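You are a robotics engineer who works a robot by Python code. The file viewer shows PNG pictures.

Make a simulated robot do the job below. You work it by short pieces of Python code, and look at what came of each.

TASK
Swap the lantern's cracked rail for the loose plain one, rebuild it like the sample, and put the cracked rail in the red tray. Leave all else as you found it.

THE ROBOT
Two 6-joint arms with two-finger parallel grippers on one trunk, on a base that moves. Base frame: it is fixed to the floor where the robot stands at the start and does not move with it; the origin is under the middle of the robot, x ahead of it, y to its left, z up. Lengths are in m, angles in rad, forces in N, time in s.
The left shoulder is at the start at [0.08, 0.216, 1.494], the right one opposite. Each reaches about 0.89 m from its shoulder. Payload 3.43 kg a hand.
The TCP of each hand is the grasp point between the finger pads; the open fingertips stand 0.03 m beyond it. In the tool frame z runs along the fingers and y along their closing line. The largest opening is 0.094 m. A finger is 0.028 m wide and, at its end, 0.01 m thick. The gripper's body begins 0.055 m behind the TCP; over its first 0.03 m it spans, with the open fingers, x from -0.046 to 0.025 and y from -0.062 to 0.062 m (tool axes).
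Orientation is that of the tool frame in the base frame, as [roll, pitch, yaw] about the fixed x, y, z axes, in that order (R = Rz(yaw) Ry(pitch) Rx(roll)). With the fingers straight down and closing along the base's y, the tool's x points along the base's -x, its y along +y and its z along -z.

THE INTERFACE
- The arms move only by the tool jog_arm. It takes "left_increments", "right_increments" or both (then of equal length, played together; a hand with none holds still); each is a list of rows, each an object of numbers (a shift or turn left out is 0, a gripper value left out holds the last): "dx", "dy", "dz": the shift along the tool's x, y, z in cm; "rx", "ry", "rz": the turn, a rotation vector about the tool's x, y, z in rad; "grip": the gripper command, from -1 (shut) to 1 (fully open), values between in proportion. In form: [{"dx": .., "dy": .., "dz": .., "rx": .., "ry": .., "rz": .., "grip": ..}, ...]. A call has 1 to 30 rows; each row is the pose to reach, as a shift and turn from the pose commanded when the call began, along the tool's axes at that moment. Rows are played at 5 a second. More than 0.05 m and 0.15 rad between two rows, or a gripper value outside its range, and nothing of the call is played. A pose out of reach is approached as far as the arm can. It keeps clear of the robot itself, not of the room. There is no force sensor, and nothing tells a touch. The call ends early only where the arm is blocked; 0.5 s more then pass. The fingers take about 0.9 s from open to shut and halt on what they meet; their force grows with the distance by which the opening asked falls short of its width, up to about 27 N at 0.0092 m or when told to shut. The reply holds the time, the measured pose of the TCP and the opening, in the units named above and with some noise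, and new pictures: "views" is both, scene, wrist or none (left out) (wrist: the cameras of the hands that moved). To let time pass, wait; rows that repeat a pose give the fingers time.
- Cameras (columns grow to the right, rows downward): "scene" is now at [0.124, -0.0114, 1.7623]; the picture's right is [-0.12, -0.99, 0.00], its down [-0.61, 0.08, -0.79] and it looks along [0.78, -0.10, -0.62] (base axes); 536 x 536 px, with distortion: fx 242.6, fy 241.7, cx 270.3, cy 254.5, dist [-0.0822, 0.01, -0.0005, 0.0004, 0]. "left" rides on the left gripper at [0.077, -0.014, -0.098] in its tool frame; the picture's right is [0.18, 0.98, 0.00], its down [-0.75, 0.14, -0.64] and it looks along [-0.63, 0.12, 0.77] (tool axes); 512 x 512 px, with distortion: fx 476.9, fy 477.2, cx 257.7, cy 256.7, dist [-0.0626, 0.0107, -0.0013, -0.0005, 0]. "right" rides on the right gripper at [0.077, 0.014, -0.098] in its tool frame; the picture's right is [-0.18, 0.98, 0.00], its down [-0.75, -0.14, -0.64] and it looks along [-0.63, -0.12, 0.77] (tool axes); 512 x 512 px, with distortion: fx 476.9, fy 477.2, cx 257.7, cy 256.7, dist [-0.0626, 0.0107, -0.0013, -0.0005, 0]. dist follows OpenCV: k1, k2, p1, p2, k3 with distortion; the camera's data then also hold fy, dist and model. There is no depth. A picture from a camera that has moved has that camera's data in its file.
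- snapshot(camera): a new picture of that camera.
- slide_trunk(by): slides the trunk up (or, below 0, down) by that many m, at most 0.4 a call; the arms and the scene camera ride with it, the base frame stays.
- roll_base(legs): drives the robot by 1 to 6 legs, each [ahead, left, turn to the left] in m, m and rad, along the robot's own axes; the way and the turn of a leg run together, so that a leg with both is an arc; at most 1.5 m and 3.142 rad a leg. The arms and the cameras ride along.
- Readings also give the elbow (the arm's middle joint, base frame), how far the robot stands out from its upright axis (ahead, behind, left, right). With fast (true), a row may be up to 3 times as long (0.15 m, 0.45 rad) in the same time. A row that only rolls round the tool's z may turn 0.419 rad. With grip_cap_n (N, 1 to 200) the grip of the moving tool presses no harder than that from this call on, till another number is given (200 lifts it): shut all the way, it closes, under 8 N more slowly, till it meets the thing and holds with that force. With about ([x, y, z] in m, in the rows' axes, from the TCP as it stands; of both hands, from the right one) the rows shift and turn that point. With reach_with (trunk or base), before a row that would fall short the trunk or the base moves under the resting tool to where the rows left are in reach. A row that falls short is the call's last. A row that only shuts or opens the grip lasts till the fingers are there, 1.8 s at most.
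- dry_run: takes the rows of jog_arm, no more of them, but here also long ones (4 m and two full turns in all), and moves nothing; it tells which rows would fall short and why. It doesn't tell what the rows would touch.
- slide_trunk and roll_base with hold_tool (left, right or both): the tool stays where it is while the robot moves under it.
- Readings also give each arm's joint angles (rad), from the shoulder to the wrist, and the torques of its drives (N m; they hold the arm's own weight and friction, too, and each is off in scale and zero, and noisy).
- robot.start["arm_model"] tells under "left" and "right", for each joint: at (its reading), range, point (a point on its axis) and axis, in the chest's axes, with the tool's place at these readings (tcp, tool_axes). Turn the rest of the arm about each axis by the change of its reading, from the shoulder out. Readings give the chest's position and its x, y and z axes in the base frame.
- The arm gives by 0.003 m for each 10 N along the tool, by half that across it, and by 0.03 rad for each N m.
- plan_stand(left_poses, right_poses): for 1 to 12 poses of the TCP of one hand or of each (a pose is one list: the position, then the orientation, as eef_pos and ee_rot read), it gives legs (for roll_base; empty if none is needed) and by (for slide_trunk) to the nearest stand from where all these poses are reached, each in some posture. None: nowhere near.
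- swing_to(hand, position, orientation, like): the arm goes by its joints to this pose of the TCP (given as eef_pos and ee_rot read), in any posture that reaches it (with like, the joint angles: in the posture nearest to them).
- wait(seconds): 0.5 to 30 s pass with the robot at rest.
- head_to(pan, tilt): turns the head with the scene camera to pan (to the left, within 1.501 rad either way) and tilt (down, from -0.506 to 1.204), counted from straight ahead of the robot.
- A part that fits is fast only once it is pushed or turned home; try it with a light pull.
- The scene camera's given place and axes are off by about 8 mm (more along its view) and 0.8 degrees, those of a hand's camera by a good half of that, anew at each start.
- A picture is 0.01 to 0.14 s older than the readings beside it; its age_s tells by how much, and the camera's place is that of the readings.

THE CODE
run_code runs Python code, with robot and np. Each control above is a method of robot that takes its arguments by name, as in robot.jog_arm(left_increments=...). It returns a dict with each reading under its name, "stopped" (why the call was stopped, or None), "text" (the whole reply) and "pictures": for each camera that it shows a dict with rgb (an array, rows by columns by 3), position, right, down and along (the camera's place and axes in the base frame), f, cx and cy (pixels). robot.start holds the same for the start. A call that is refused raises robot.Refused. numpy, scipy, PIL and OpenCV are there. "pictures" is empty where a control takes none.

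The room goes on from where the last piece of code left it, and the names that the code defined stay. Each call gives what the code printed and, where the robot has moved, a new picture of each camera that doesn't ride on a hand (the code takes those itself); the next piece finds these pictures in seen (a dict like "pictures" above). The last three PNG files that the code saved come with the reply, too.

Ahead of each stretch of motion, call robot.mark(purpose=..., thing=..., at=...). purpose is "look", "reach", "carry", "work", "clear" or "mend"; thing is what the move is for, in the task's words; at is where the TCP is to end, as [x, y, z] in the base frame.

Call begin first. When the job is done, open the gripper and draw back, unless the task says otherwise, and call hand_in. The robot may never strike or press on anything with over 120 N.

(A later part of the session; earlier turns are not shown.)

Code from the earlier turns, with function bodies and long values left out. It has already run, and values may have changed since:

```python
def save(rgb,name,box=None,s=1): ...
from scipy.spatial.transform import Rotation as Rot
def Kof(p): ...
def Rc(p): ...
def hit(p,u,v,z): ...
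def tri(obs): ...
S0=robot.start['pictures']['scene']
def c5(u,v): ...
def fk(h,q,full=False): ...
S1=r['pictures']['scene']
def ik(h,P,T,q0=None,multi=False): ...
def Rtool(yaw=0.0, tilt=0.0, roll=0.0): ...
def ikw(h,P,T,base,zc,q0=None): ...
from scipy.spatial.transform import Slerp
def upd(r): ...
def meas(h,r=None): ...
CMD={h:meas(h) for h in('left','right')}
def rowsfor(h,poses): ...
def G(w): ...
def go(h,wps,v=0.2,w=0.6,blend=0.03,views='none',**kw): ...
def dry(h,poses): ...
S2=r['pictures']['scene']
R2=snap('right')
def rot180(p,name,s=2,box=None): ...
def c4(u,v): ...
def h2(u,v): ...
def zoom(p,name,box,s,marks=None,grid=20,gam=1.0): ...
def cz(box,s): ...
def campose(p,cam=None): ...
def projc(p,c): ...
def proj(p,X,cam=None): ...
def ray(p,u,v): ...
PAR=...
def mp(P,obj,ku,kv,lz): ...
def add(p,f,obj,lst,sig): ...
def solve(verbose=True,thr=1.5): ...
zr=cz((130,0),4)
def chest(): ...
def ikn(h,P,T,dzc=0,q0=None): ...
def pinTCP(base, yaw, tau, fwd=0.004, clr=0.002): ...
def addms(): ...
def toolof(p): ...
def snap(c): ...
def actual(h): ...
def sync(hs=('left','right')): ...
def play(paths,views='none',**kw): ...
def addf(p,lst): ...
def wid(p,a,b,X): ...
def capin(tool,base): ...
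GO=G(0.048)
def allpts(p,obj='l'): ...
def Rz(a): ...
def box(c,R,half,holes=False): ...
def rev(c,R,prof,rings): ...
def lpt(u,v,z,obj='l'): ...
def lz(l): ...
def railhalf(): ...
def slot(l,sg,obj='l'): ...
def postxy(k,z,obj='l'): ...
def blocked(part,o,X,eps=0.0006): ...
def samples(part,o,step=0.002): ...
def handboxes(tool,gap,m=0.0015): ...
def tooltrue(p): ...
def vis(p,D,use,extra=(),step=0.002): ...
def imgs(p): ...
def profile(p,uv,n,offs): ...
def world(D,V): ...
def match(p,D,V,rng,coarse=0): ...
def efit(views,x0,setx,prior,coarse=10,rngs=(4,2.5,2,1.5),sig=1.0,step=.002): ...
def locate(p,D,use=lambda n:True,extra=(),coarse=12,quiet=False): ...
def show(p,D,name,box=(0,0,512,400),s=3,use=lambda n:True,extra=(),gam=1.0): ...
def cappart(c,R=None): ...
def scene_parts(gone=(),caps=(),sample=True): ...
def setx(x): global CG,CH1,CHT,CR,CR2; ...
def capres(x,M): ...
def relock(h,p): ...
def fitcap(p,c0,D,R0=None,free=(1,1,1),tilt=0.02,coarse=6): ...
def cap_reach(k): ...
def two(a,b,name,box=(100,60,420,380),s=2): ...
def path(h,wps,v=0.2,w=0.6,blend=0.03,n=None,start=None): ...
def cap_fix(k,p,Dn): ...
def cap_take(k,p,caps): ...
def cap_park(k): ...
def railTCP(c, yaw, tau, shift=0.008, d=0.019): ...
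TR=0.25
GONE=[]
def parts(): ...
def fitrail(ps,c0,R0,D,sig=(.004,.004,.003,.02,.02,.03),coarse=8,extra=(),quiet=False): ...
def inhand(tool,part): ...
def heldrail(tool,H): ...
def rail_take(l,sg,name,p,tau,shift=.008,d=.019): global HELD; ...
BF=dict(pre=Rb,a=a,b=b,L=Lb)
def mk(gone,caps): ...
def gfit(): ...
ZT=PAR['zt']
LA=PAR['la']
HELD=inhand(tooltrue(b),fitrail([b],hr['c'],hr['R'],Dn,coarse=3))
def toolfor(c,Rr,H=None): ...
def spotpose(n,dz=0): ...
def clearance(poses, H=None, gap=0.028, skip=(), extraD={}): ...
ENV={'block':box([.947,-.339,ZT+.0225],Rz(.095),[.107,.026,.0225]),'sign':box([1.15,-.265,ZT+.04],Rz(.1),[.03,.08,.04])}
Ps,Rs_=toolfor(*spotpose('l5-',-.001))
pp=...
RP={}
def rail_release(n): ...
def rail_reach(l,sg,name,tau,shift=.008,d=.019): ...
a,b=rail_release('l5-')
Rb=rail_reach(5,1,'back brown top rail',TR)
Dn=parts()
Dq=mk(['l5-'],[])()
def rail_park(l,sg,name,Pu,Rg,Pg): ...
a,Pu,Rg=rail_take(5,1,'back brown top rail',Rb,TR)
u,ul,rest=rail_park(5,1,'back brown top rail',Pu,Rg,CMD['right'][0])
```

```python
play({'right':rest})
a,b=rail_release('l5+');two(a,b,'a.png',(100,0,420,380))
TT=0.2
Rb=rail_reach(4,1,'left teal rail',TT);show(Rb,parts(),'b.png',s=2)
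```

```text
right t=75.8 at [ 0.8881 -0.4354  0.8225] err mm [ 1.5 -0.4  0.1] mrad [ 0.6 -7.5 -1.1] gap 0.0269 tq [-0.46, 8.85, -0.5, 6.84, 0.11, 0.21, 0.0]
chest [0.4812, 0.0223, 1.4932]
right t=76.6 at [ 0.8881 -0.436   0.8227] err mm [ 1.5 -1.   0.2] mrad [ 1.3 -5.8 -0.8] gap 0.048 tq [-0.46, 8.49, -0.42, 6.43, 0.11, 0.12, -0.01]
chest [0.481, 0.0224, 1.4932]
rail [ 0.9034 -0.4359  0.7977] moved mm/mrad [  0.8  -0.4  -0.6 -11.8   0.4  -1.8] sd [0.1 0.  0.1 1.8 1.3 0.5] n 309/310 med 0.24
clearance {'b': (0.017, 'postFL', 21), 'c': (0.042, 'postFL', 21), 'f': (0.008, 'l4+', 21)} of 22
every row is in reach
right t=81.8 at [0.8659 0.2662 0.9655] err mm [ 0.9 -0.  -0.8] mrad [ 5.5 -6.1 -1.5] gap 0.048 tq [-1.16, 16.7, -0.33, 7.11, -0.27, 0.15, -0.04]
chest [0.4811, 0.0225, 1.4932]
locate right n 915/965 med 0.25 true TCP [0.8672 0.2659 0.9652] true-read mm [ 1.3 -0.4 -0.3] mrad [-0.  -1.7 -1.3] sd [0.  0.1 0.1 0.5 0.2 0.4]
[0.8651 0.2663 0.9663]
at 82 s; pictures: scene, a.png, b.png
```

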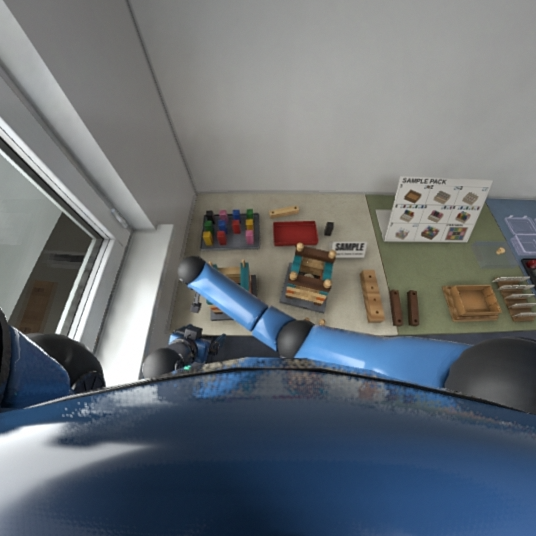

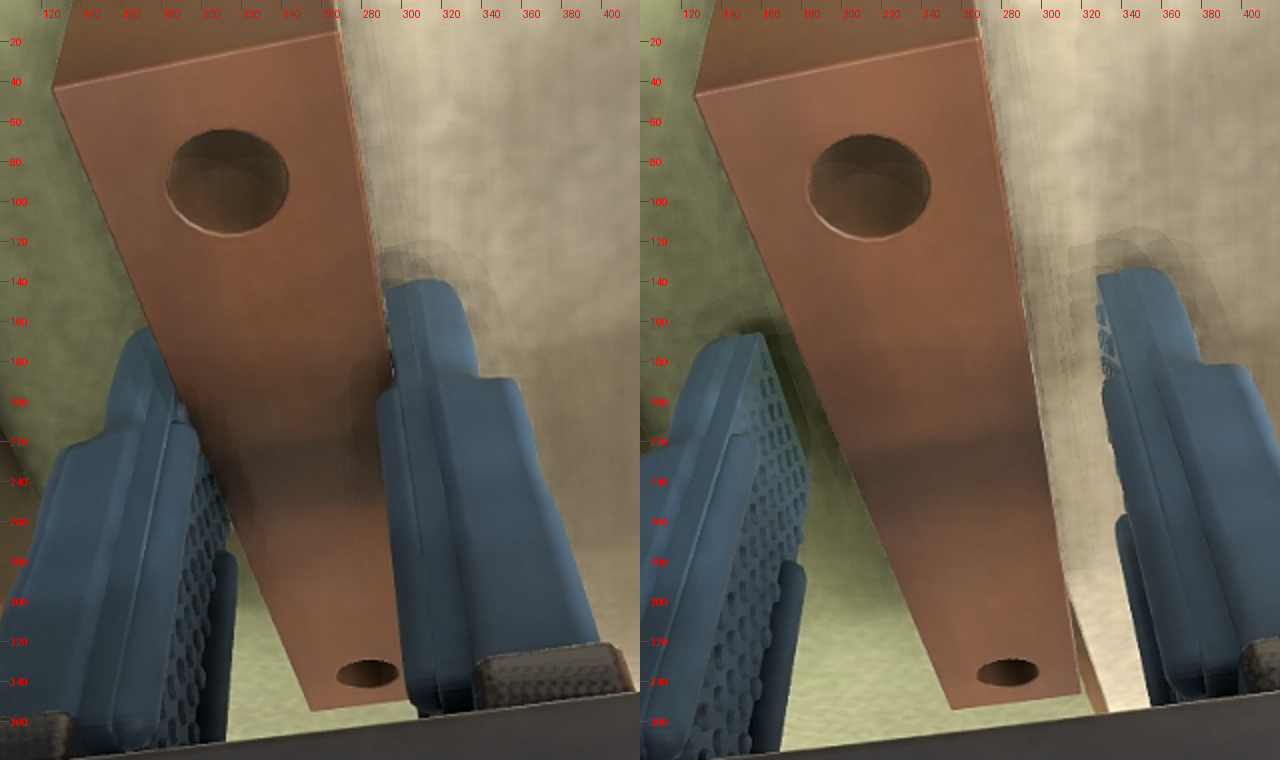

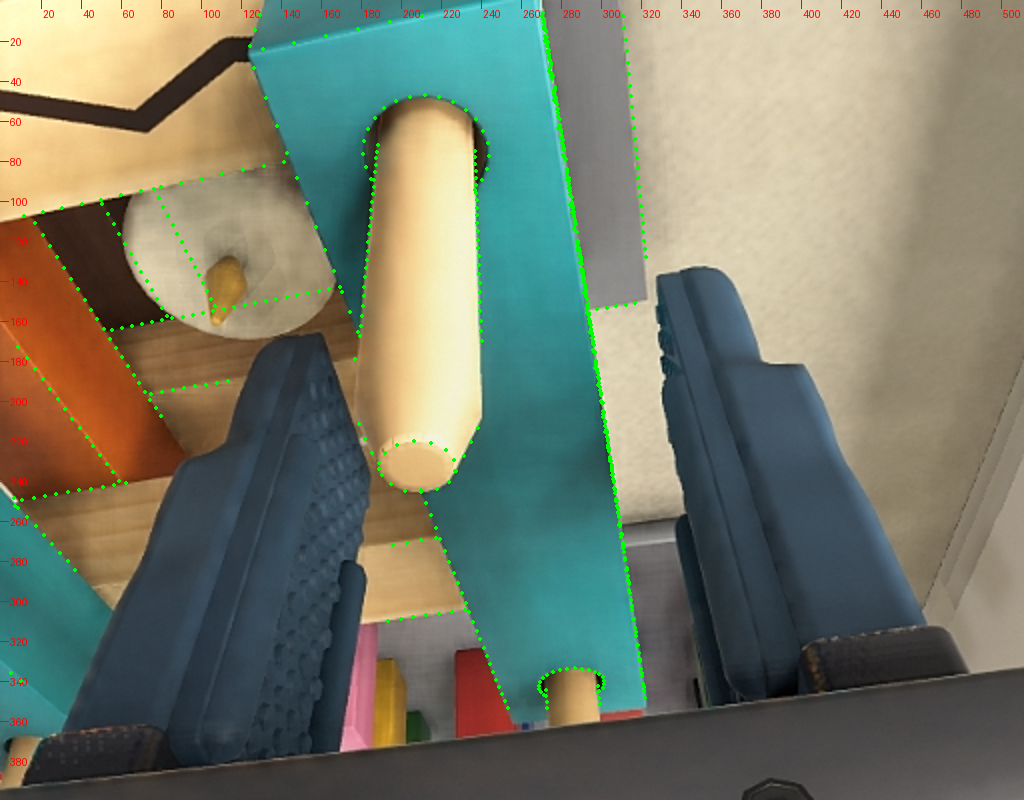

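```python
TL=dict(pre=Rb)
a,Pu,Rg=rail_take(4,1,'left teal rail',Rb,TT);assert .024<a['gap']<.029
TL['a']=a
u,ul,rest=rail_park(4,1,'left teal rail',Pu,Rg,CMD['right'][0])
TL['u']=u
zoom(u,'a.png',(0,0,512,400),2);zoom(ul,'b.png',(0,100,512,400),2)
c_,Rb_=chest()
for P_,R_,_ in rest[-8::2]:
    q,e=ikn('right',P_,R_);pts=c_+fk('right',q,True)[2]@Rb_.T;print(P_,'elbow',pts[3],'wrist',pts[5])
```

```text
right t=82.6 at [0.8648 0.2686 0.9673] err mm [-0.3  2.3  1. ] mrad [-3.8  2.2 -1.7] gap 0.027 tq [-0.97, 16.59, -0.93, 6.34, -0.03, 0.01, -0.03]
chest [0.4809, 0.0225, 1.4932]
locate right n 558/601 med 0.26 true TCP [0.8647 0.2667 0.9677] true-read mm [-0.  -1.9  0.3] mrad [ 1.5 -1.9 -1.5] sd [0.  0.1 0.1 0.6 0.3 0.7]
rail [0.878  0.2689 0.9419] moved mm/mrad [-0.8  0.6  0.9 -2.8  6.3 -8.9] sd [0.1 0.1 0.2 2.6 2.  0.9] n 134/134 med 0.25
in hand [-0.0081  0.0002  0.0279] [ 0.0083 -2.936  -0.0017]
clearance {'b': (0.028, 's5+', 17), 'c': (0.066, 's2-', 22), 'f': (0.028, 'block', 20), 'r': (0.014, 'sign', 22)} of 23
every row is in reach 31
right t=84.9 at [0.8649 0.2672 1.0696] err mm [-0.2  0.9  2.5] mrad [-3.8  2.7 -1.8] gap 0.0273 tq [-1.53, 17.09, -0.57, 6.8, -0.33, 0.13, -0.07]
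chest [0.481, 0.0227, 1.4931]
[ 1.0181 -0.2437  0.9901] elbow [ 0.6655 -0.1981  1.1395] wrist [ 0.9775 -0.2457  1.191 ]
[ 1.0181 -0.2437  0.9121] elbow [ 0.6624 -0.1977  1.1387] wrist [ 0.9775 -0.2457  1.113 ]
[ 1.0181 -0.2437  0.8447] elbow [ 0.6762 -0.1998  1.1423] wrist [ 0.9775 -0.2457  1.0456]
[ 1.0181 -0.2437  0.8272] elbow [ 0.683  -0.2008  1.1443] wrist [ 0.9775 -0.2457  1.028 ]
at 85 s; pictures: scene, a.png, b.png
```

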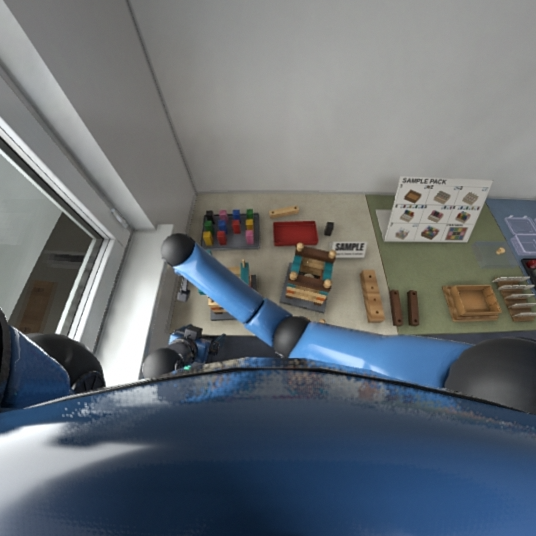

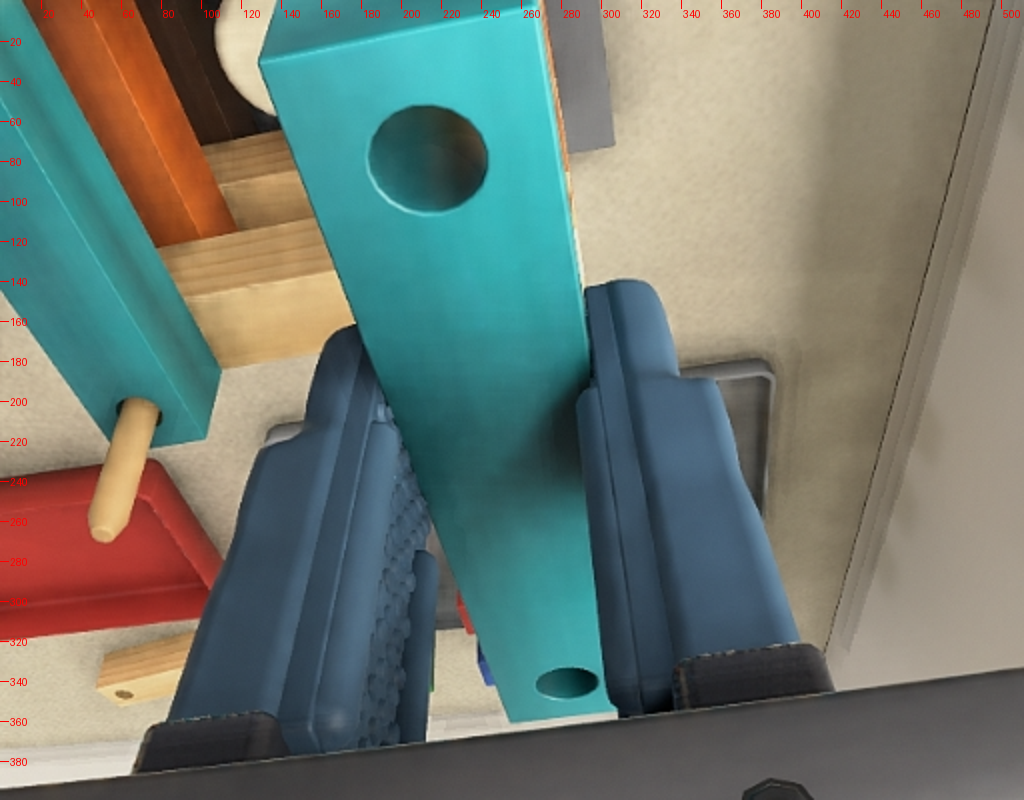

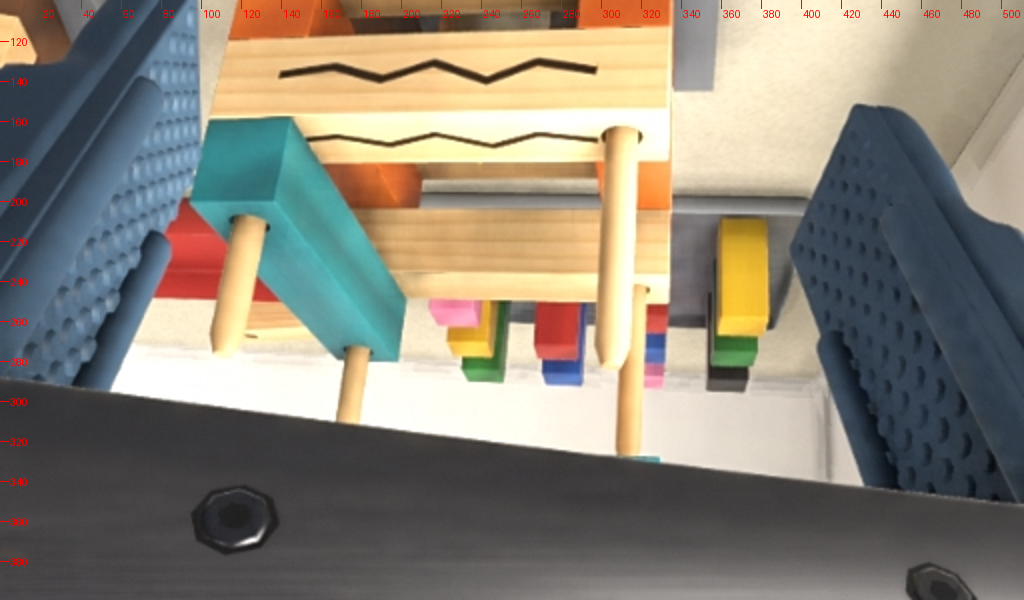

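```python
play({'right':rest})
a,b=rail_release('l4+');two(a,b,'a.png',(0,0,512,400),1)
for n in RP: ENV[n+'p']=RP[n]['rail']
Rb=rail_reach(4,-1,'right teal rail',TT);show(Rb,parts(),'b.png',s=2)
```

```text
right t=89.5 at [ 1.0197 -0.2426  0.8267] err mm [1.7 1.1 3.9] mrad [-7.2  0.3  3.1] gap 0.0273 tq [-1.19, 11.9, -0.77, 6.89, -0.09, 0.25, 0.02]
chest [0.4814, 0.0224, 1.4932]
right t=90.5 at [ 1.0196 -0.244   0.8264] err mm [ 1.5 -0.3  3.6] mrad [1.5 2.2 3.2] gap 0.0481 tq [-0.91, 11.34, -0.82, 6.59, -0.06, 0.2, -0.04]
chest [0.481, 0.0226, 1.4932]
rail [ 1.0331 -0.243   0.7976] moved mm/mrad [ 0.2  0.  -3.  -4.5 -0.6  1.6] sd [0.1 0.1 0.2 8.  1.7 0.6] n 221/221 med 0.22
clearance {'b': (0.017, 'postFR', 18), 'c': (0.042, 'postFR', 18), 'f': (0.008, 'l4-', 18)} of 19
every row is in reach
right t=95.1 at [0.8844 0.155  0.9694] err mm [1.4 1.1 3.1] mrad [-2.7  2.5  2.7] gap 0.0481 tq [-1.12, 11.54, -0.84, 6.6, -0.19, 0.26, -0.04]
chest [0.4811, 0.0225, 1.4932]
locate right n 963/1027 med 0.25 true TCP [0.8833 0.154  0.9687] true-read mm [-1.1 -1.  -0.7] mrad [ 3.7 -3.1 -1.3] sd [0.  0.1 0.1 0.4 0.2 0.3]
[0.883  0.1539 0.9663]
at 95 s; pictures: scene, a.png, b.png
```

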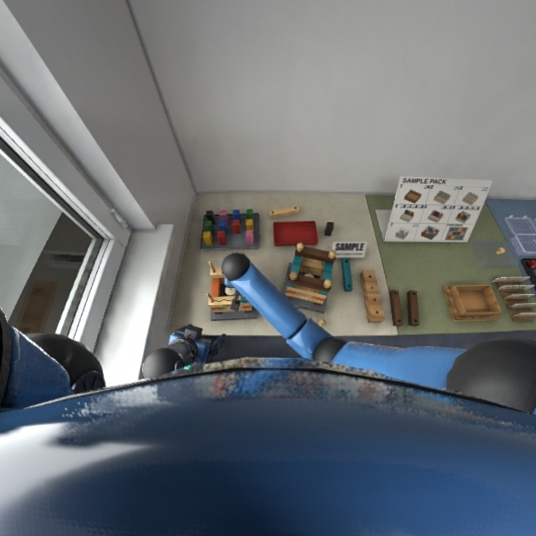

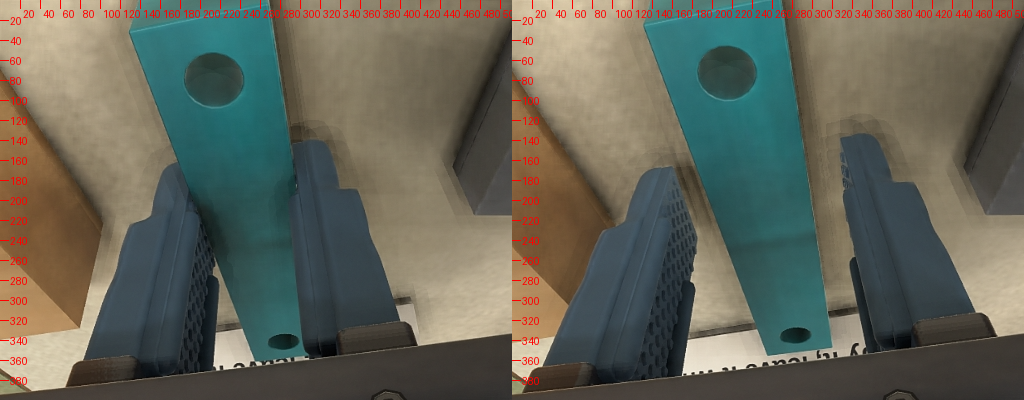

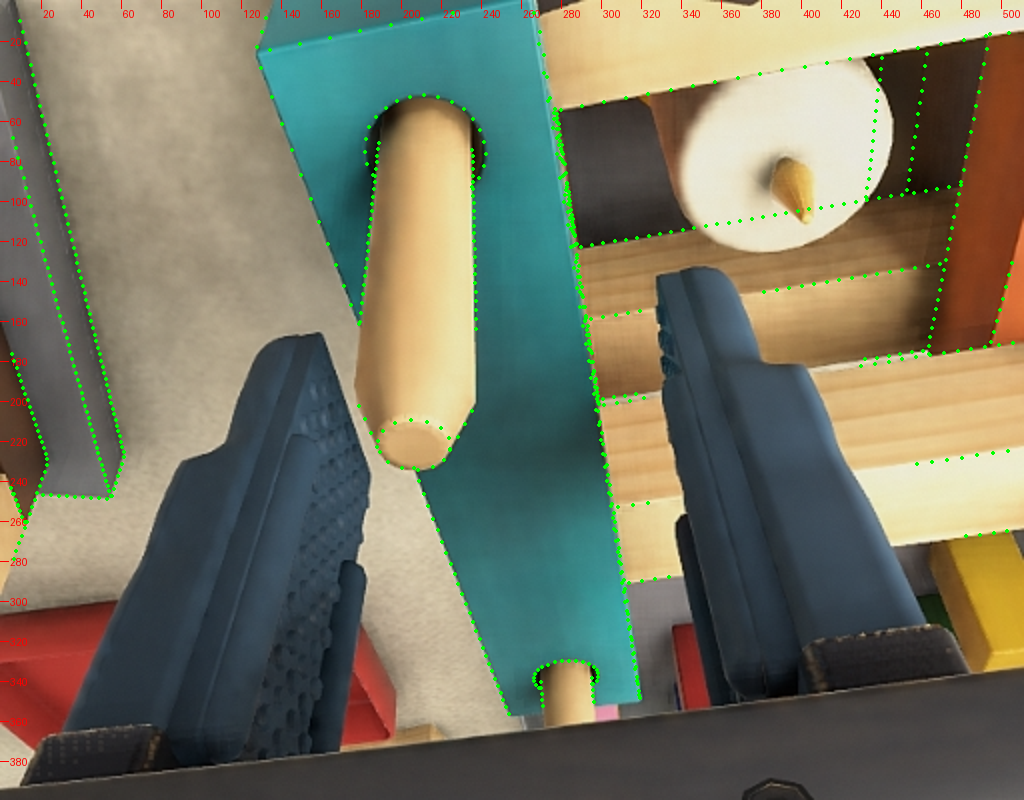

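```python
def rail_release(n):
    P,R=CMD['right'];a=snap('right');hr=heldrail(a['tool'],HELD);dz=hr['c'][2]-(ZT+PAR['h']/2)-.0003;print('above table',dz)
    rows=[(P-[0,0,dz],R,None),(P-[0,0,dz],R,GO)] if dz>.0012 else [(P,R,GO)]
    play({'right':rows});b=snap('right')
    hr=heldrail(b['tool'],HELD);rl=fitrail([b],hr['c'],hr['R'],{},sig=(.004,.004,.003,.01,.02,.03));RP[n]=dict(rail=rl,H=inhand(b['tool'],rl),cmd=CMD['right'],pic=b)
    return a,b
TRr=dict(pre=Rb)
a,Pu,Rg=rail_take(4,-1,'right teal rail',Rb,TT);assert .024<a['gap']<.029
u,ul,rest=rail_park(4,-1,'right teal rail',Pu,Rg,CMD['right'][0]);TRr['u']=u
zoom(u,'a.png',(0,0,512,400),2);zoom(ul,'b.png',(0,100,512,400),2)
```

```text
right t=96.2 at [0.8826 0.1545 0.9661] err mm [-0.4  0.6 -0.3] mrad [-2.8  3.  -0. ] gap 0.0267 tq [-0.98, 11.15, -1.01, 6.68, -0.22, 0.2, 0.07]
chest [0.4808, 0.0226, 1.4932]
locate right n 683/724 med 0.24 true TCP [0.8825 0.1541 0.9663] true-read mm [-0.1 -0.4  0.2] mrad [ 3.7 -3.9  1.3] sd [0.  0.1 0.1 0.4 0.2 0.4]
rail [0.8962 0.1566 0.9416] moved mm/mrad [-0.6  0.6  0.7 -0.7  4.6 -1.9] sd [0.1 0.1 0.2 2.6 2.1 0.9] n 133/133 med 0.23
in hand [-0.0087  0.0002  0.0269] [ 0.0046 -2.936  -0.0025]
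clearance {'b': (0.046, 'block', 19), 'c': (0.099, 'block', 19), 'f': (0.036, 'scapFR', 6), 'r': (0.02, 'l4+p', 19)} of 20
every row is in reach 28
right t=98.5 at [0.8835 0.1538 1.0651] err mm [ 0.5 -0.  -1.3] mrad [-1.5  4.1  0.1] gap 0.0267 tq [-1.03, 13.68, -0.74, 6.92, -0.28, 0.15, -0.01]
chest [0.481, 0.0228, 1.4931]
at 98 s; pictures: scene, a.png, b.png
```

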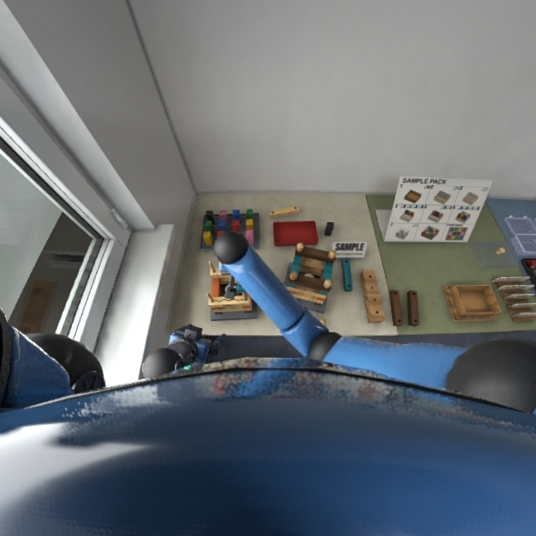

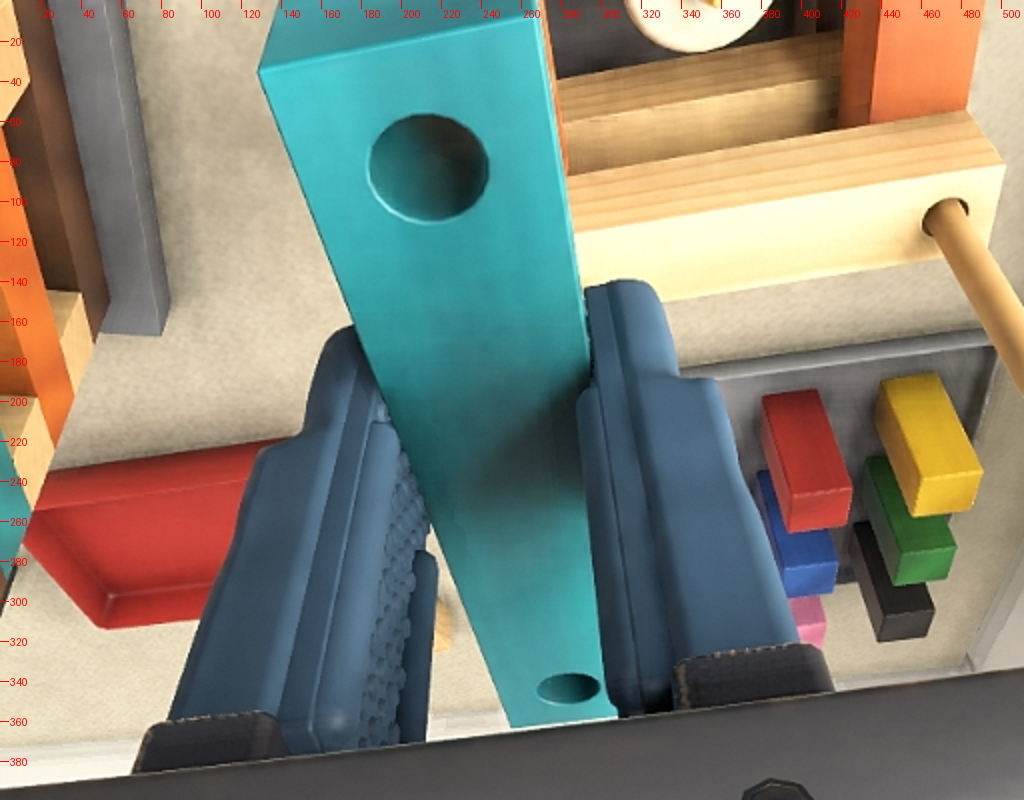

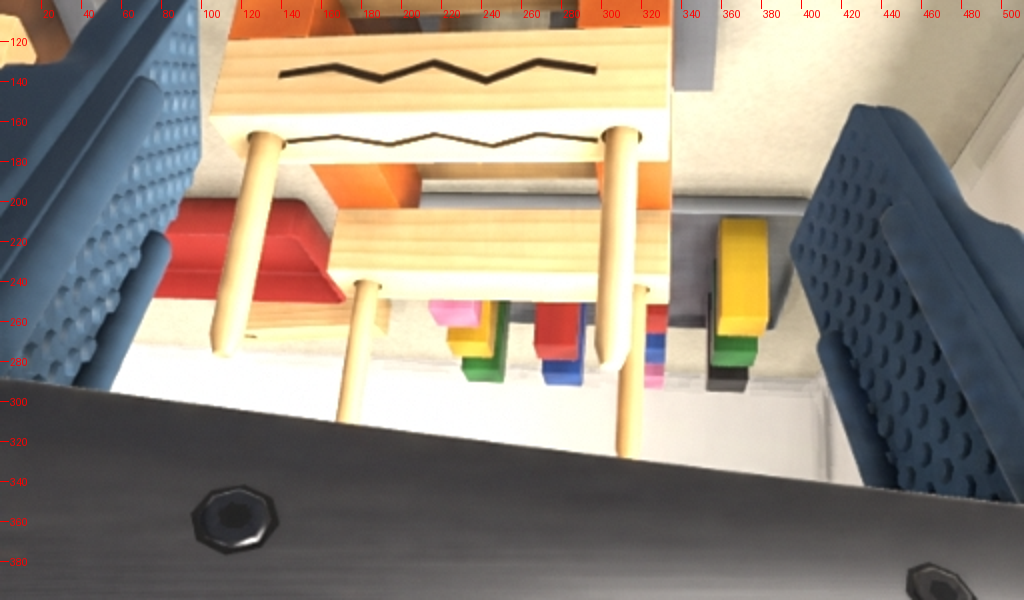

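```python
play({'right':rest})
a,b=rail_release('l4-');two(a,b,'a.png',(0,0,512,400),1);ENV['l4-p']=RP['l4-']['rail']
S4=snap('scene')
Dn=parts();GONE_=list(GONE)
locate(TRr['u'],Dn,extra=[heldrail(TRr['u']['tool'],HELD)],coarse=8)
Dq=mk(['l5-','l5+','l4+'],[])();locate(TL['u'],Dq,extra=[heldrail(TL['u']['tool'],HELD)],coarse=8)
locate(ul,Dn,coarse=5)
locate(S4,Dn,coarse=2)
zs=cz((260,195),14)
print('holeR',tri([(S2,*zs(497,181)),(TL['u'],*h2(123,694))]))
print('holeL',tri([(S2,*zs(180,243)),(R2,*zr(1079,1023))]))
for n,uv in dict(hL=(180,243),hR=(497,181)).items(): print(n,hit(S2,*zs(*uv),ZT+.03))
print(hit(TL['u'],*h2(123,694),ZT+.03),hit(R2,*zr(1079,1023),ZT+.03))
for n,uv in dict(BL=(188,380),BR=(770,366),FR=(815,672),FL=(200,712)).items(): print('tray',n,hit(S2,*zs(*uv),ZT+.025))
print('tray BR',tri([(S2,*zs(770,366)),(TRr['u'],*h2(102,629))]),'FR',tri([(S2,*zs(815,672)),(TRr['u'],*h2(15,530))]))
print('black',hit(S2,*zs(945,565),ZT),tri([(S2,*zs(985,382)),(S0,*c5(628,165))]))
zoom(S4,'b.png',(190,180,450,345),5)
```

```text
right t=102.8 at [ 0.8586 -0.2513  0.8244] err mm [ 0.5 -0.6  1.6] mrad [-4.2  2.2  6.1] gap 0.0267 tq [-0.84, 2.67, -0.59, 6.91, 0.0, 0.09, -0.03]
chest [0.4812, 0.0224, 1.4932]
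above table 0.0014604423935314585
right t=103.6 at [ 0.8576 -0.2523  0.8226] err mm [-0.4 -1.6  1.3] mrad [-3.7  1.6  5.3] gap 0.0476 tq [-0.8, 2.97, -0.46, 7.3, 0.03, 0.21, -0.05]
chest [0.4809, 0.0225, 1.4932]
rail [ 0.8722 -0.2518  0.7966] moved mm/mrad [ 0.8 -0.4 -1.4 -9.3 -4.3  1.6] sd [0.1 0.  0.1 1.7 1.6 0.5] n 289/289 med 0.21
locate right n 1100/1111 med 0.23 true TCP [0.884  0.1536 1.0651] true-read mm [ 0.5 -0.2  0.1] mrad [0.5 1.2 1.9] sd [0.3 0.2 0.1 0.8 0.7 0.4]
locate right n 716/739 med 0.32 true TCP [0.862  0.2665 1.0699] true-read mm [-2.9 -0.7  0.3] mrad [ 2.1 -6.   5.6] sd [0.4 0.5 0.3 1.6 1.4 1.1]
locate left n 2283/2372 med 0.25 true TCP [0.6877 0.2355 1.0306] true-read mm [ 0.1 -1.1  0.8] mrad [-0.1 -0.1  0.3] sd [0.1 0.2 0.1 0.6 0.4 0.3]
holeR (array([ 1.3665, -0.0097,  0.8127]), [array([-0.1, -0.1]), array([-0.4, -0.3])])
holeL (array([1.3313, 0.0992, 0.8058]), [array([-0.2,  0.1]), array([-0.8,  0.5])])
hL [1.3264 0.0976 0.813 ]
hR [ 1.3656 -0.0102  0.813 ]
[ 1.367  -0.0093  0.813 ] [1.3174 0.0963 0.813 ]
tray BL [1.2715 0.0894 0.808 ]
tray BR [ 1.2982 -0.1072  0.808 ]
tray FR [ 1.1758 -0.123   0.808 ]
tray FL [1.1404 0.0729 0.808 ]
tray BR (array([ 1.3009, -0.1077,  0.8044]), [array([0., 0.]), array([0., 0.])]) FR (array([ 1.1805, -0.1182,  0.8117]), [array([-0.9, -1.4]), array([-5.5, -4.9])])
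black [ 1.2396 -0.171   0.783 ] (array([ 1.2734, -0.1735,  0.8415]), [array([ 0.1, -0. ]), array([-0.1,  0. ])])
at 104 s; pictures: scene, a.png, b.png
```

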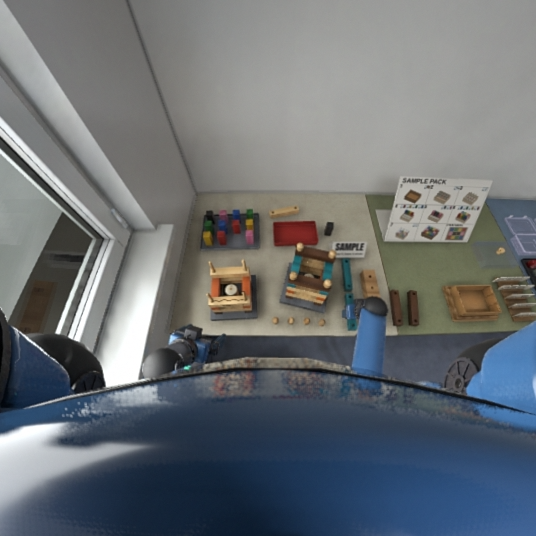

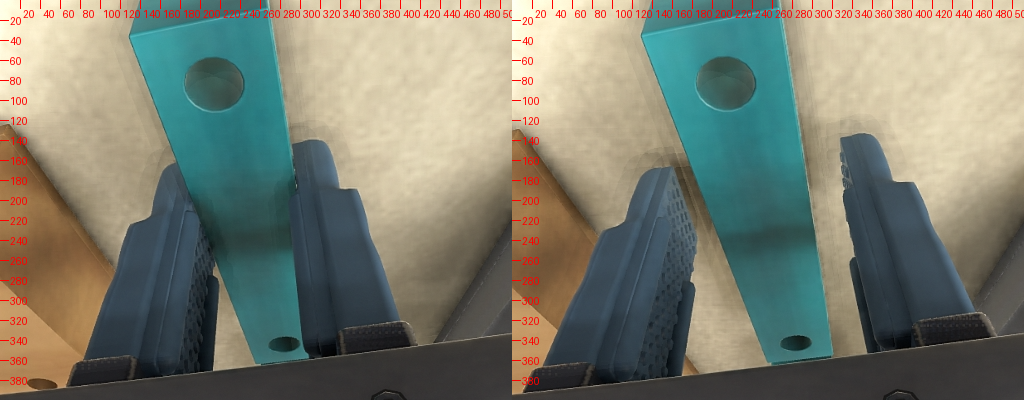

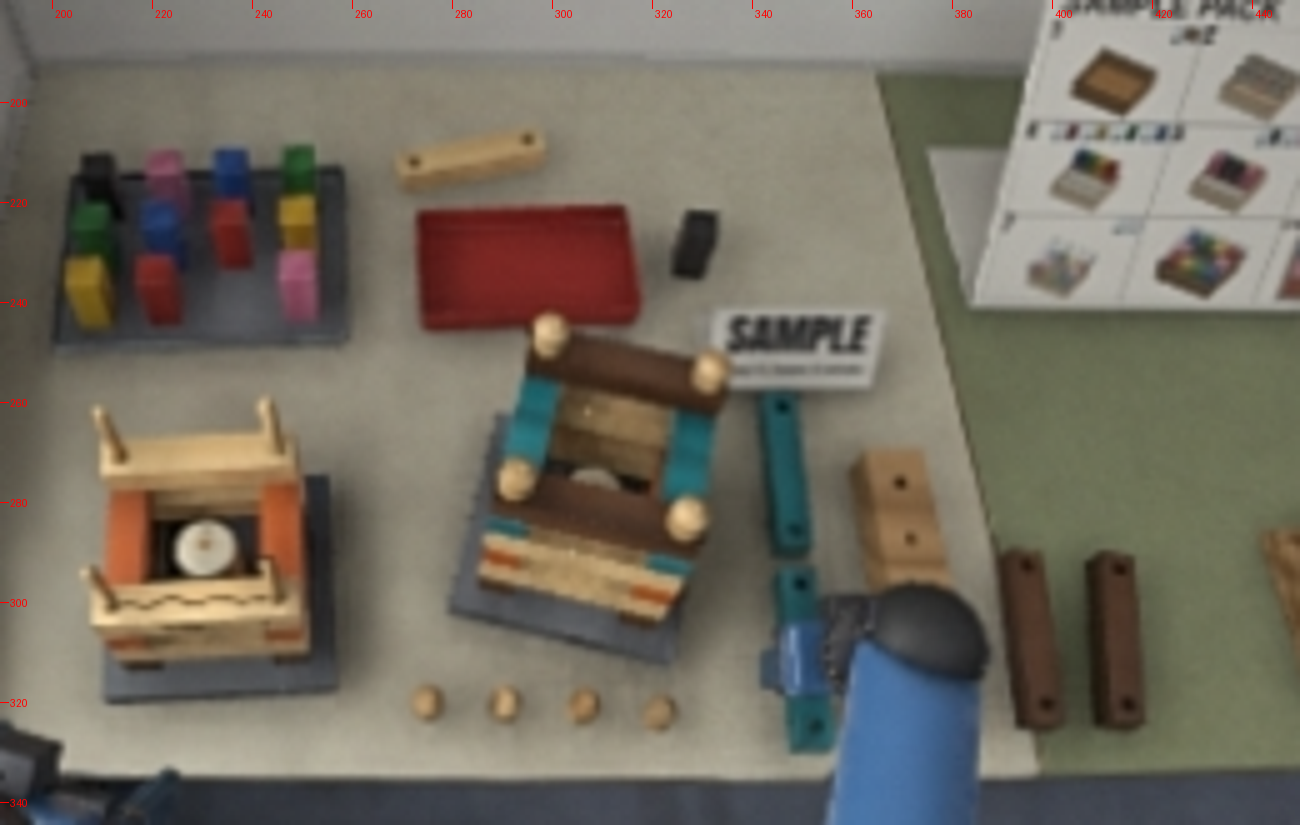

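```python
zs4=cz((190,180),5)
E1,E2=hit(S4,*zs4(300,777),ZT),hit(S4,*zs4(1280,772),ZT);print('edge',E1,E2)
nE=np.array([-(E2-E1)[1],(E2-E1)[0]]);nE/=np.linalg.norm(nE);print(nE)
print('wall',hit(S1,214,245,0),hit(S1,212.5,355,0),hit(S0,192,400,0),hit(S0,192,530,0))
for z in(.2,.3): print('base',z,[np.round(hit(S0,u,v,z)[:2],2) for u,v in[(203,530),(207,512),(222,498),(250,492),(280,489),(308,491),(326,502),(334,525)]])
LR=np.array([1.3455,.044,ZT+.015]);LRA=1.937;TRAY=np.array([1.222,-.017]);TRA=1.713
def armclear(h,q,base,zc,D):
    Rb=Rz(base[2]);pts=np.array([base[0],base[1],zc])+fk(h,q,True)[2]@Rb.T;best=(9,)
    for (a,b,ra,rb,nm) in((pts[1],pts[3],.06,.05,'upper'),(pts[3],pts[4],.05,.045,'elb'),(pts[4],pts[5],.045,.042,'fore')):
        t=np.linspace(0,1,15)[:,None];X=a+(b-a)*t;rr=ra+(rb-ra)*t[:,0]
        for n,pt in D.items():
            if pt['t']=='box': c,hf=pt['c'],pt['half']
            else: pr=pt['prof'];c=pt['c']+[0,0,(pr[0,1]+pr[-1,1])/2];hf=np.array([pr[0,0],pr[0,0],(pr[-1,1]-pr[0,1])/2])
            d=(np.linalg.norm(np.maximum(np.abs((X-c)@pt['R'])-hf,0),axis=1)-rr).min()
            if d<best[0]: best=(round(float(d),3),nm,n)
    return best
Dn=parts()
for base in([.59,.0,.5],[.60,.02,.45],[.58,.0,.7],[.61,.02,.3]):
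    print('base',base,'edge dist',(E1[:2]-base[:2])@nE)
    for tau in(.1,):
        P,R=railTCP(LR,LRA,tau,.005,.019)
        for zc in(1.24,1.27,1.30,1.33,1.36):
            q,e=ikw('right',P,R,base,zc,q0=[0,.8,0,.6,0,-1.4,1.5]);print('  rail zc',zc,q,'%.3f'%e,armclear('right',q,base,zc,Dn))
        P,R=railTCP(np.r_[TRAY,ZT+.019],TRA,tau,.005,.019)
        for zc in(1.493,1.45,1.42):
            q,e=ikw('right',P,R,base,zc,q0=[0,.8,0,.6,0,-1.4,1.5]);print('  tray zc',zc,q,'%.3f'%e,armclear('right',q,base,zc,Dn))
```

```text
edge [0.7484 0.131  0.783 ] [ 0.8134 -0.6355  0.783 ]
[0.9964 0.0845]
wall [1.1515 0.4863 0.    ] [0.2809 0.3927 0.    ] [0.7824 0.4417 0.    ] [0.1283 0.3786 0.    ]
base 0.2 [array([0.12, 0.29]), array([0.19, 0.27]), array([0.23, 0.2 ]), array([0.24, 0.07]), array([ 0.24, -0.08]), array([ 0.21, -0.21]), array([ 0.16, -0.29]), array([ 0.08, -0.3 ])]
base 0.3 [array([0.12, 0.27]), array([0.18, 0.25]), array([0.22, 0.19]), array([0.23, 0.06]), array([ 0.23, -0.07]), array([ 0.21, -0.2 ]), array([ 0.16, -0.27]), array([ 0.08, -0.28])]
base [0.59, 0.0, 0.5] edge dist 0.16888742977864013
  rail zc 1.24 [ 0.2229  0.8467  0.      0.8396  0.1003 -1.6947 -1.648 ] 0.000 (-0.013, 'upper', 'scapBL')
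  rail zc 1.27 [ 0.2229  0.8545  0.      0.7305  0.0996 -1.594  -1.6581] 0.000 (0.007, 'elb', 'scapBL')
  rail zc 1.3 [ 0.2229  0.8866  0.      0.5725  0.1001 -1.4687 -1.6707] 0.000 (0.04, 'elb', 'scapBL')
  rail zc 1.33 [ 0.2228  1.0117  0.      0.2179  0.1052 -1.2353 -1.6946] 0.007 (0.098, 'elb', 'scapBL')
  rail zc 1.36 [ 0.2222  0.9683  0.      0.2179  0.1064 -1.1583 -1.6987] 0.059 (0.102, 'elb', 'scapBL')
  tray zc 1.493 [ 0.2751  0.4591  0.      0.7288  0.1077 -1.1818 -1.5287] 0.000 (0.054, 'fore', 'scapBL')
  tray zc 1.45 [ 0.2751  0.3824  0.      0.9993  0.1016 -1.3745 -1.5076] 0.000 (0.023, 'fore', 'scapBR')
  tray zc 1.42 [ 0.2751  0.3554  0.      1.1376  0.1    -1.4853 -1.4963] 0.000 (0.003, 'fore', 'scapBR')
base [0.6, 0.02, 0.45] edge dist 0.15723344170391246
  rail zc 1.24 [ 0.19    0.8229  0.      0.8852  0.1005 -1.7182 -1.6629] 0.000 (-0.02, 'elb', 'scapBL')
  rail zc 1.27 [ 0.19    0.8268  0.      0.7839  0.0995 -1.6212 -1.6726] 0.000 (-0.002, 'elb', 'scapBL')
  rail zc 1.3 [ 0.19    0.8499  0.      0.6446  0.0996 -1.5056 -1.6842] 0.000 (0.028, 'elb', 'scapBL')
  rail zc 1.33 [ 0.19    0.9261  0.      0.395   0.1023 -1.3331 -1.7018] 0.000 (0.075, 'elb', 'scapBL')
  rail zc 1.36 [ 0.1895  0.9664  0.      0.2179  0.1064 -1.1693 -1.7161] 0.042 (0.104, 'elb', 'scapBL')
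  tray zc 1.493 [ 0.2479  0.4369  0.      0.766   0.1071 -1.1989 -1.5498] 0.000 (0.05, 'fore', 'scapBL')
  tray zc 1.45 [ 0.2479  0.3654  0.      1.0256  0.1015 -1.3861 -1.5294] 0.000 (0.023, 'elb', 'scapBR')
  tray zc 1.42 [ 0.2479  0.3398  0.      1.161   0.1001 -1.4953 -1.5183] 0.000 (0.005, 'elb', 'scapBR')
base [0.58, 0.0, 0.7] edge dist 0.17885167549471645
  rail zc 1.24 [ 0.4762  0.7415  0.      1.0386  0.1014 -1.7933 -1.6916] 0.000 (-0.035, 'upper', 's5+')
  rail zc 1.27 [ 0.4762  0.7358  0.      0.9552  0.0998 -1.7046 -1.7007] 0.000 (-0.028, 'elb', 'scapBL')
  rail zc 1.3 [ 0.4763  0.7417  0.      0.8503  0.099  -1.6062 -1.7106] 0.000 (-0.003, 'elb', 'scapBL')
  rail zc 1.33 [ 0.4763  0.7651  0.      0.7115  0.0992 -1.4914 -1.722 ] 0.000 (0.03, 'elb', 'scapBL')
  rail zc 1.36 [ 0.4763  0.8275  0.      0.4932  0.1017 -1.3361 -1.7378] 0.000 (0.073, 'elb', 'scapBL')
  tray zc 1.493 [ 0.5479  0.357   0.      0.8946  0.1052 -1.2523 -1.594 ] 0.000 (0.039, 'fore', 'scapBL')
  tray zc 1.45 [ 0.5479  0.3002  0.      1.1234  0.101  -1.4234 -1.5759] 0.000 (0.014, 'fore', 'scapBL')
  tray zc 1.42 [ 0.5479  0.2793  0.      1.2496  0.1    -1.5282 -1.5652] 0.000 (0.0, 'fore', 'scapBL')
base [0.61, 0.02, 0.3] edge dist 0.14726919598783614
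  rail zc 1.24 [ 0.0113  0.9332  0.      0.6706  0.0998 -1.6114 -1.6447] 0.000 (0.005, 'elb', 'scapBL')
  rail zc 1.27 [ 0.0113  0.9663  0.      0.5093  0.1001 -1.484  -1.6575] 0.000 (0.037, 'elb', 'scapBL')
  rail zc 1.3 [ 0.0111  1.0606  0.      0.2179  0.1037 -1.2776 -1.6777] 0.015 (0.086, 'elb', 'scapBL')
  rail zc 1.33 [ 0.0106  1.0171  0.      0.2179  0.1047 -1.2037 -1.6818] 0.061 (0.091, 'elb', 'scapBL')
  rail zc 1.36 [ 0.01    0.9741  0.      0.2179  0.1058 -1.1282 -1.6857] 0.112 (0.095, 'elb', 'scapBL')
  tray zc 1.493 [ 0.0584  0.5478  0.      0.5733  0.1109 -1.1137 -1.5201] 0.000 (0.064, 'fore', 'scapBL')
  tray zc 1.45 [ 0.0584  0.4437  0.      0.9018  0.1023 -1.3368 -1.4948] 0.000 (0.028, 'elb', 'scapBR')
  tray zc 1.42 [ 0.0584  0.4104  0.      1.0528  0.1002 -1.4539 -1.4828] 0.000 (0.006, 'fore', 'scapBR')
at 104 s; pictures: none, as the robot has not moved
```

```python
TC=0.1
def rail_reach(l,sg,name,tau,shift=.008,d=.019):
    P,R=CMD['right'];Pg,Rg=railTCP(slot(l,sg)[0],LA+(np.pi/2 if l%2 else 0),tau,shift,d)
    Rm=Rtool(.45,.25)
    pp=path('right',[(P+[0,0,.05],R,GO,.15),([.865,-.245,1.068],Rm,GO),([.85,.0,1.072],Rtool(1.3,.2),GO),(np.r_[Pg[:2],1.05],Rg,GO),(Pg+[0,0,.06],Rg,GO,.15)],v=.24,w=.7,blend=.035)
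    clearance(pp[2:],None,.048,extraD=ENV);t=robot.dry_run(right_increments=rowsfor('right',pp))['text'];print(t);assert t.startswith('every')
    robot.mark(purpose='reach',thing=name,at=Pg.tolist());play({'right':pp})
    p=snap('right');Dn=parts();locate(p,Dn);print(CMD['right'][0]);return p,Pg,Rg
Rb,Pg,Rg=rail_reach(3,-1,'cracked rail',TC,.005,.018)
relock('right',Rb)
pp=path('right',[(Pg,Rg,GO)],v=.08);clearance(pp,None,.048)
show(Rb,parts(),'a.png',s=2);zoom(snap('left'),'b.png',(0,100,512,400),2)
```

```text
clearance {'b': (0.05, 'scapFR', 1), 'c': (0.077, 'postFR', 16), 'f': (0.025, 'scapFR', 7)} of 17
every row is in reach
right t=107.9 at [0.8323 0.196  0.9962] err mm [-0.6  0.6 -1.7] mrad [-4.4  8.4  3.9] gap 0.0476 tq [-1.06, 12.54, -0.14, 7.5, 0.13, 0.07, 0.01]
chest [0.481, 0.0224, 1.4932]
locate right n 1025/1088 med 0.27 true TCP [0.8312 0.1953 0.9971] true-read mm [-1.1 -0.7  0.9] mrad [-1.9  0.2 -3.1] sd [0.1 0.1 0.1 0.5 0.3 0.4]
[0.8329 0.1954 0.9979]
clearance {'b': (0.013, 'postFR', 3), 'c': (0.017, 'postFR', 4), 'f': (0.008, 'l3-', 4)} of 5
at 108 s; pictures: scene, a.png, b.png
```

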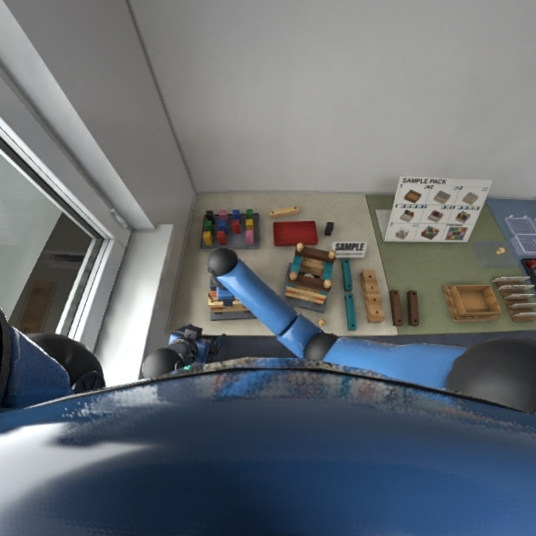

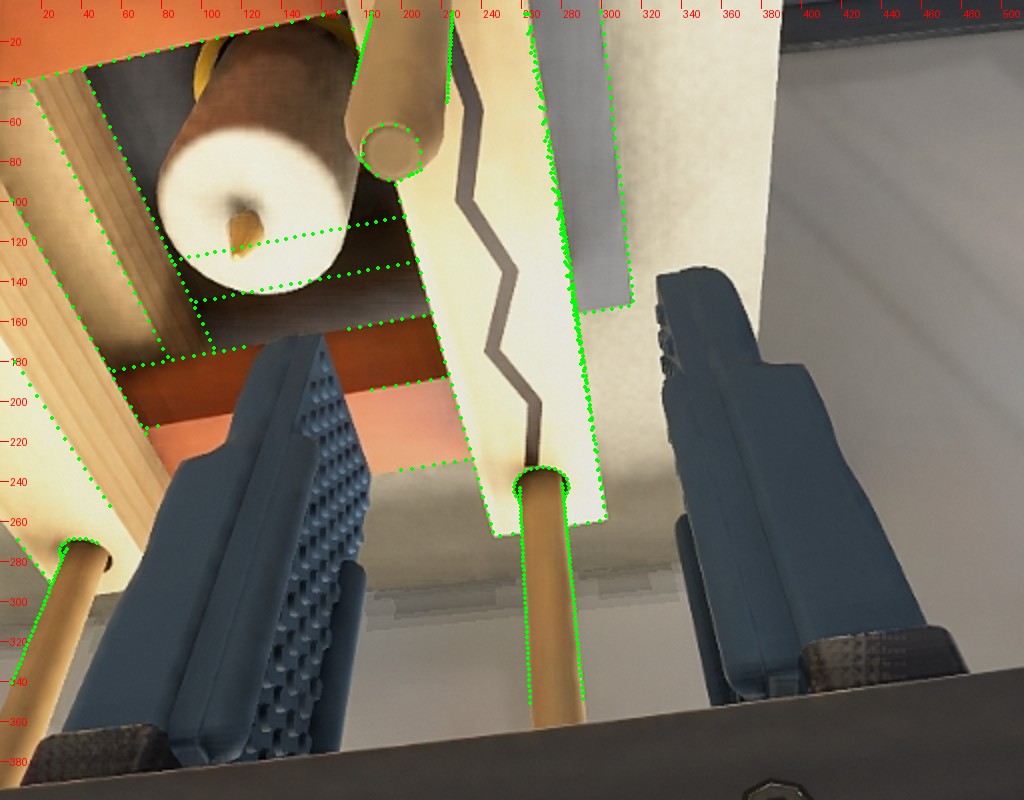

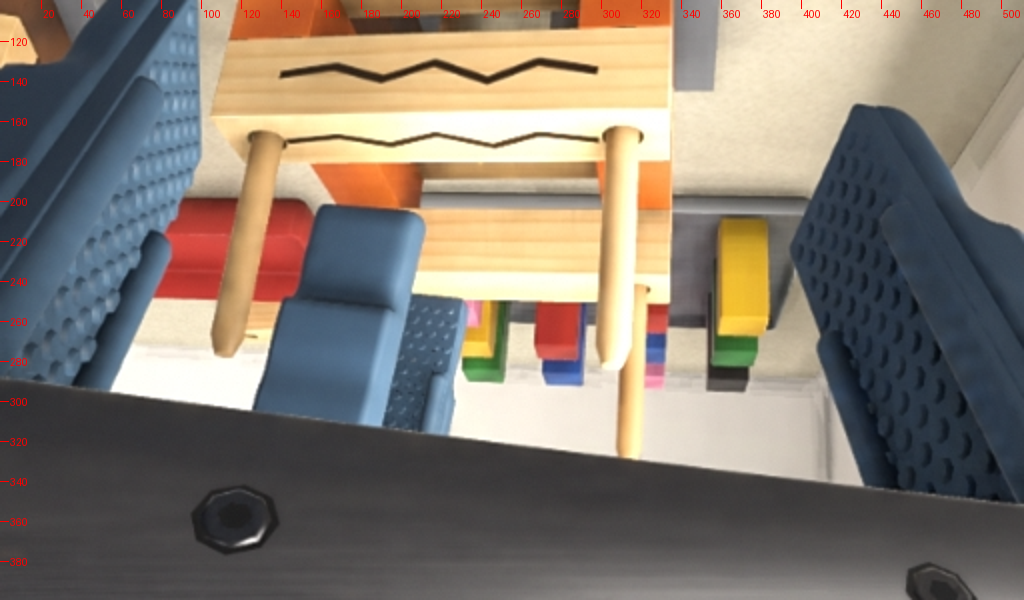

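```python
def onaxis(p,uv,xy):
    o,d=ray(p,*uv);t=(np.array(xy)-o[:2])@d[:2]/(d[:2]@d[:2]);return o+d*t
C=[PAR['lx'],PAR['ly']];ct=onaxis(Rb,h2(254,210),C);print('candle top',ct,'flame',onaxis(Rb,h2(240,258),C),'dia',wid(Rb,h2(158,205),h2(351,215),ct))
ENV['candle']=rev(np.r_[C,lz(0)],np.eye(3),[(.02,0),(.02,ct[2]-lz(0))],[1]);ENV['flame']=rev(np.r_[C,ct[2]],np.eye(3),[(.004,0),(.004,.02)],[1])
clearance(pp,None,.043,skip=['l3-'],extraD=ENV)
```

```text
candle top [0.8877 0.2124 0.8776] flame [0.8871 0.2127 0.8994] dia 0.04405018306550954
clearance {'b': (0.013, 'postFR', 3), 'c': (0.017, 'postFR', 4), 'f': (0.022, 'flame', 4)} of 5
at 108 s; pictures: none, as the robot has not moved
```

```python
play({'right':path('right',[(Pg,Rg,G(.045))],v=.08)})
Rb=snap('right');locate(Rb,parts(),extra=[ENV['candle']]);CRK=dict(pre=Rb)
a,Pu,Rg=rail_take(3,-1,'cracked rail',Rb,TC,.005,.018);assert .024<a['gap']<.029
CRK['a']=a
Pu=Pu+[0,0,.002]
pp=path('right',[(Pu,Rg)],v=.06);dry('right',pp);play({'right':pp})
u=snap('right');ul=snap('left');CRK['u']=u
zoom(a,'a.png',(0,0,512,400),2);zoom(u,'b.png',(0,0,512,400),2);zoom(ul,'c.png',(0,0,512,400),2)
```

```text
right t=109.3 at [0.8345 0.1957 0.9382] err mm [1.6 0.3 0.3] mrad [1.2 3.2 4.1] gap 0.0449 tq [-0.81, 13.52, -0.43, 7.18, -0.02, 0.14, -0.07]
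chest [0.4811, 0.0227, 1.4932]
locate right n 435/583 med 0.29 true TCP [0.8336 0.1959 0.9377] true-read mm [-0.9  0.2 -0.5] mrad [ 1.8  1.6 -2. ] sd [0.1 0.1 0.1 0.6 0.4 0.6]
right t=110.4 at [0.8337 0.1943 0.9382] err mm [ 0.7 -1.1  0.3] mrad [ 0.  -4.7 -2.8] gap 0.0271 tq [-1.19, 13.62, -0.8, 6.64, -0.06, 0.14, 0.02]
chest [0.481, 0.0225, 1.4932]
locate right n 312/498 med 0.25 true TCP [0.8335 0.1949 0.9384] true-read mm [-0.2  0.6  0.2] mrad [0.3 5.2 3.5] sd [0.1 0.1 0.1 0.7 0.5 1. ]
rail [0.8319 0.2012 0.9138] moved mm/mrad [-2.1  0.1  2.7  0.3 29.  -2.6] sd [0.1 0.  0.2 2.7 2.5 0.9] n 97/108 med 0.18
in hand [-0.004   0.0006  0.0251] [ 0.005  -3.0122 -0.0004]
every row is in reach
right t=113.0 at [0.8314 0.1963 1.0577] err mm [-1.5  0.9  1. ] mrad [ 0.6 -4.1 -1.3] gap 0.0269 tq [-0.84, 13.68, -0.68, 6.63, -0.04, 0.02, 0.0]
chest [0.4811, 0.0227, 1.4931]
at 113 s; pictures: scene, a.png, b.png, c.png
```

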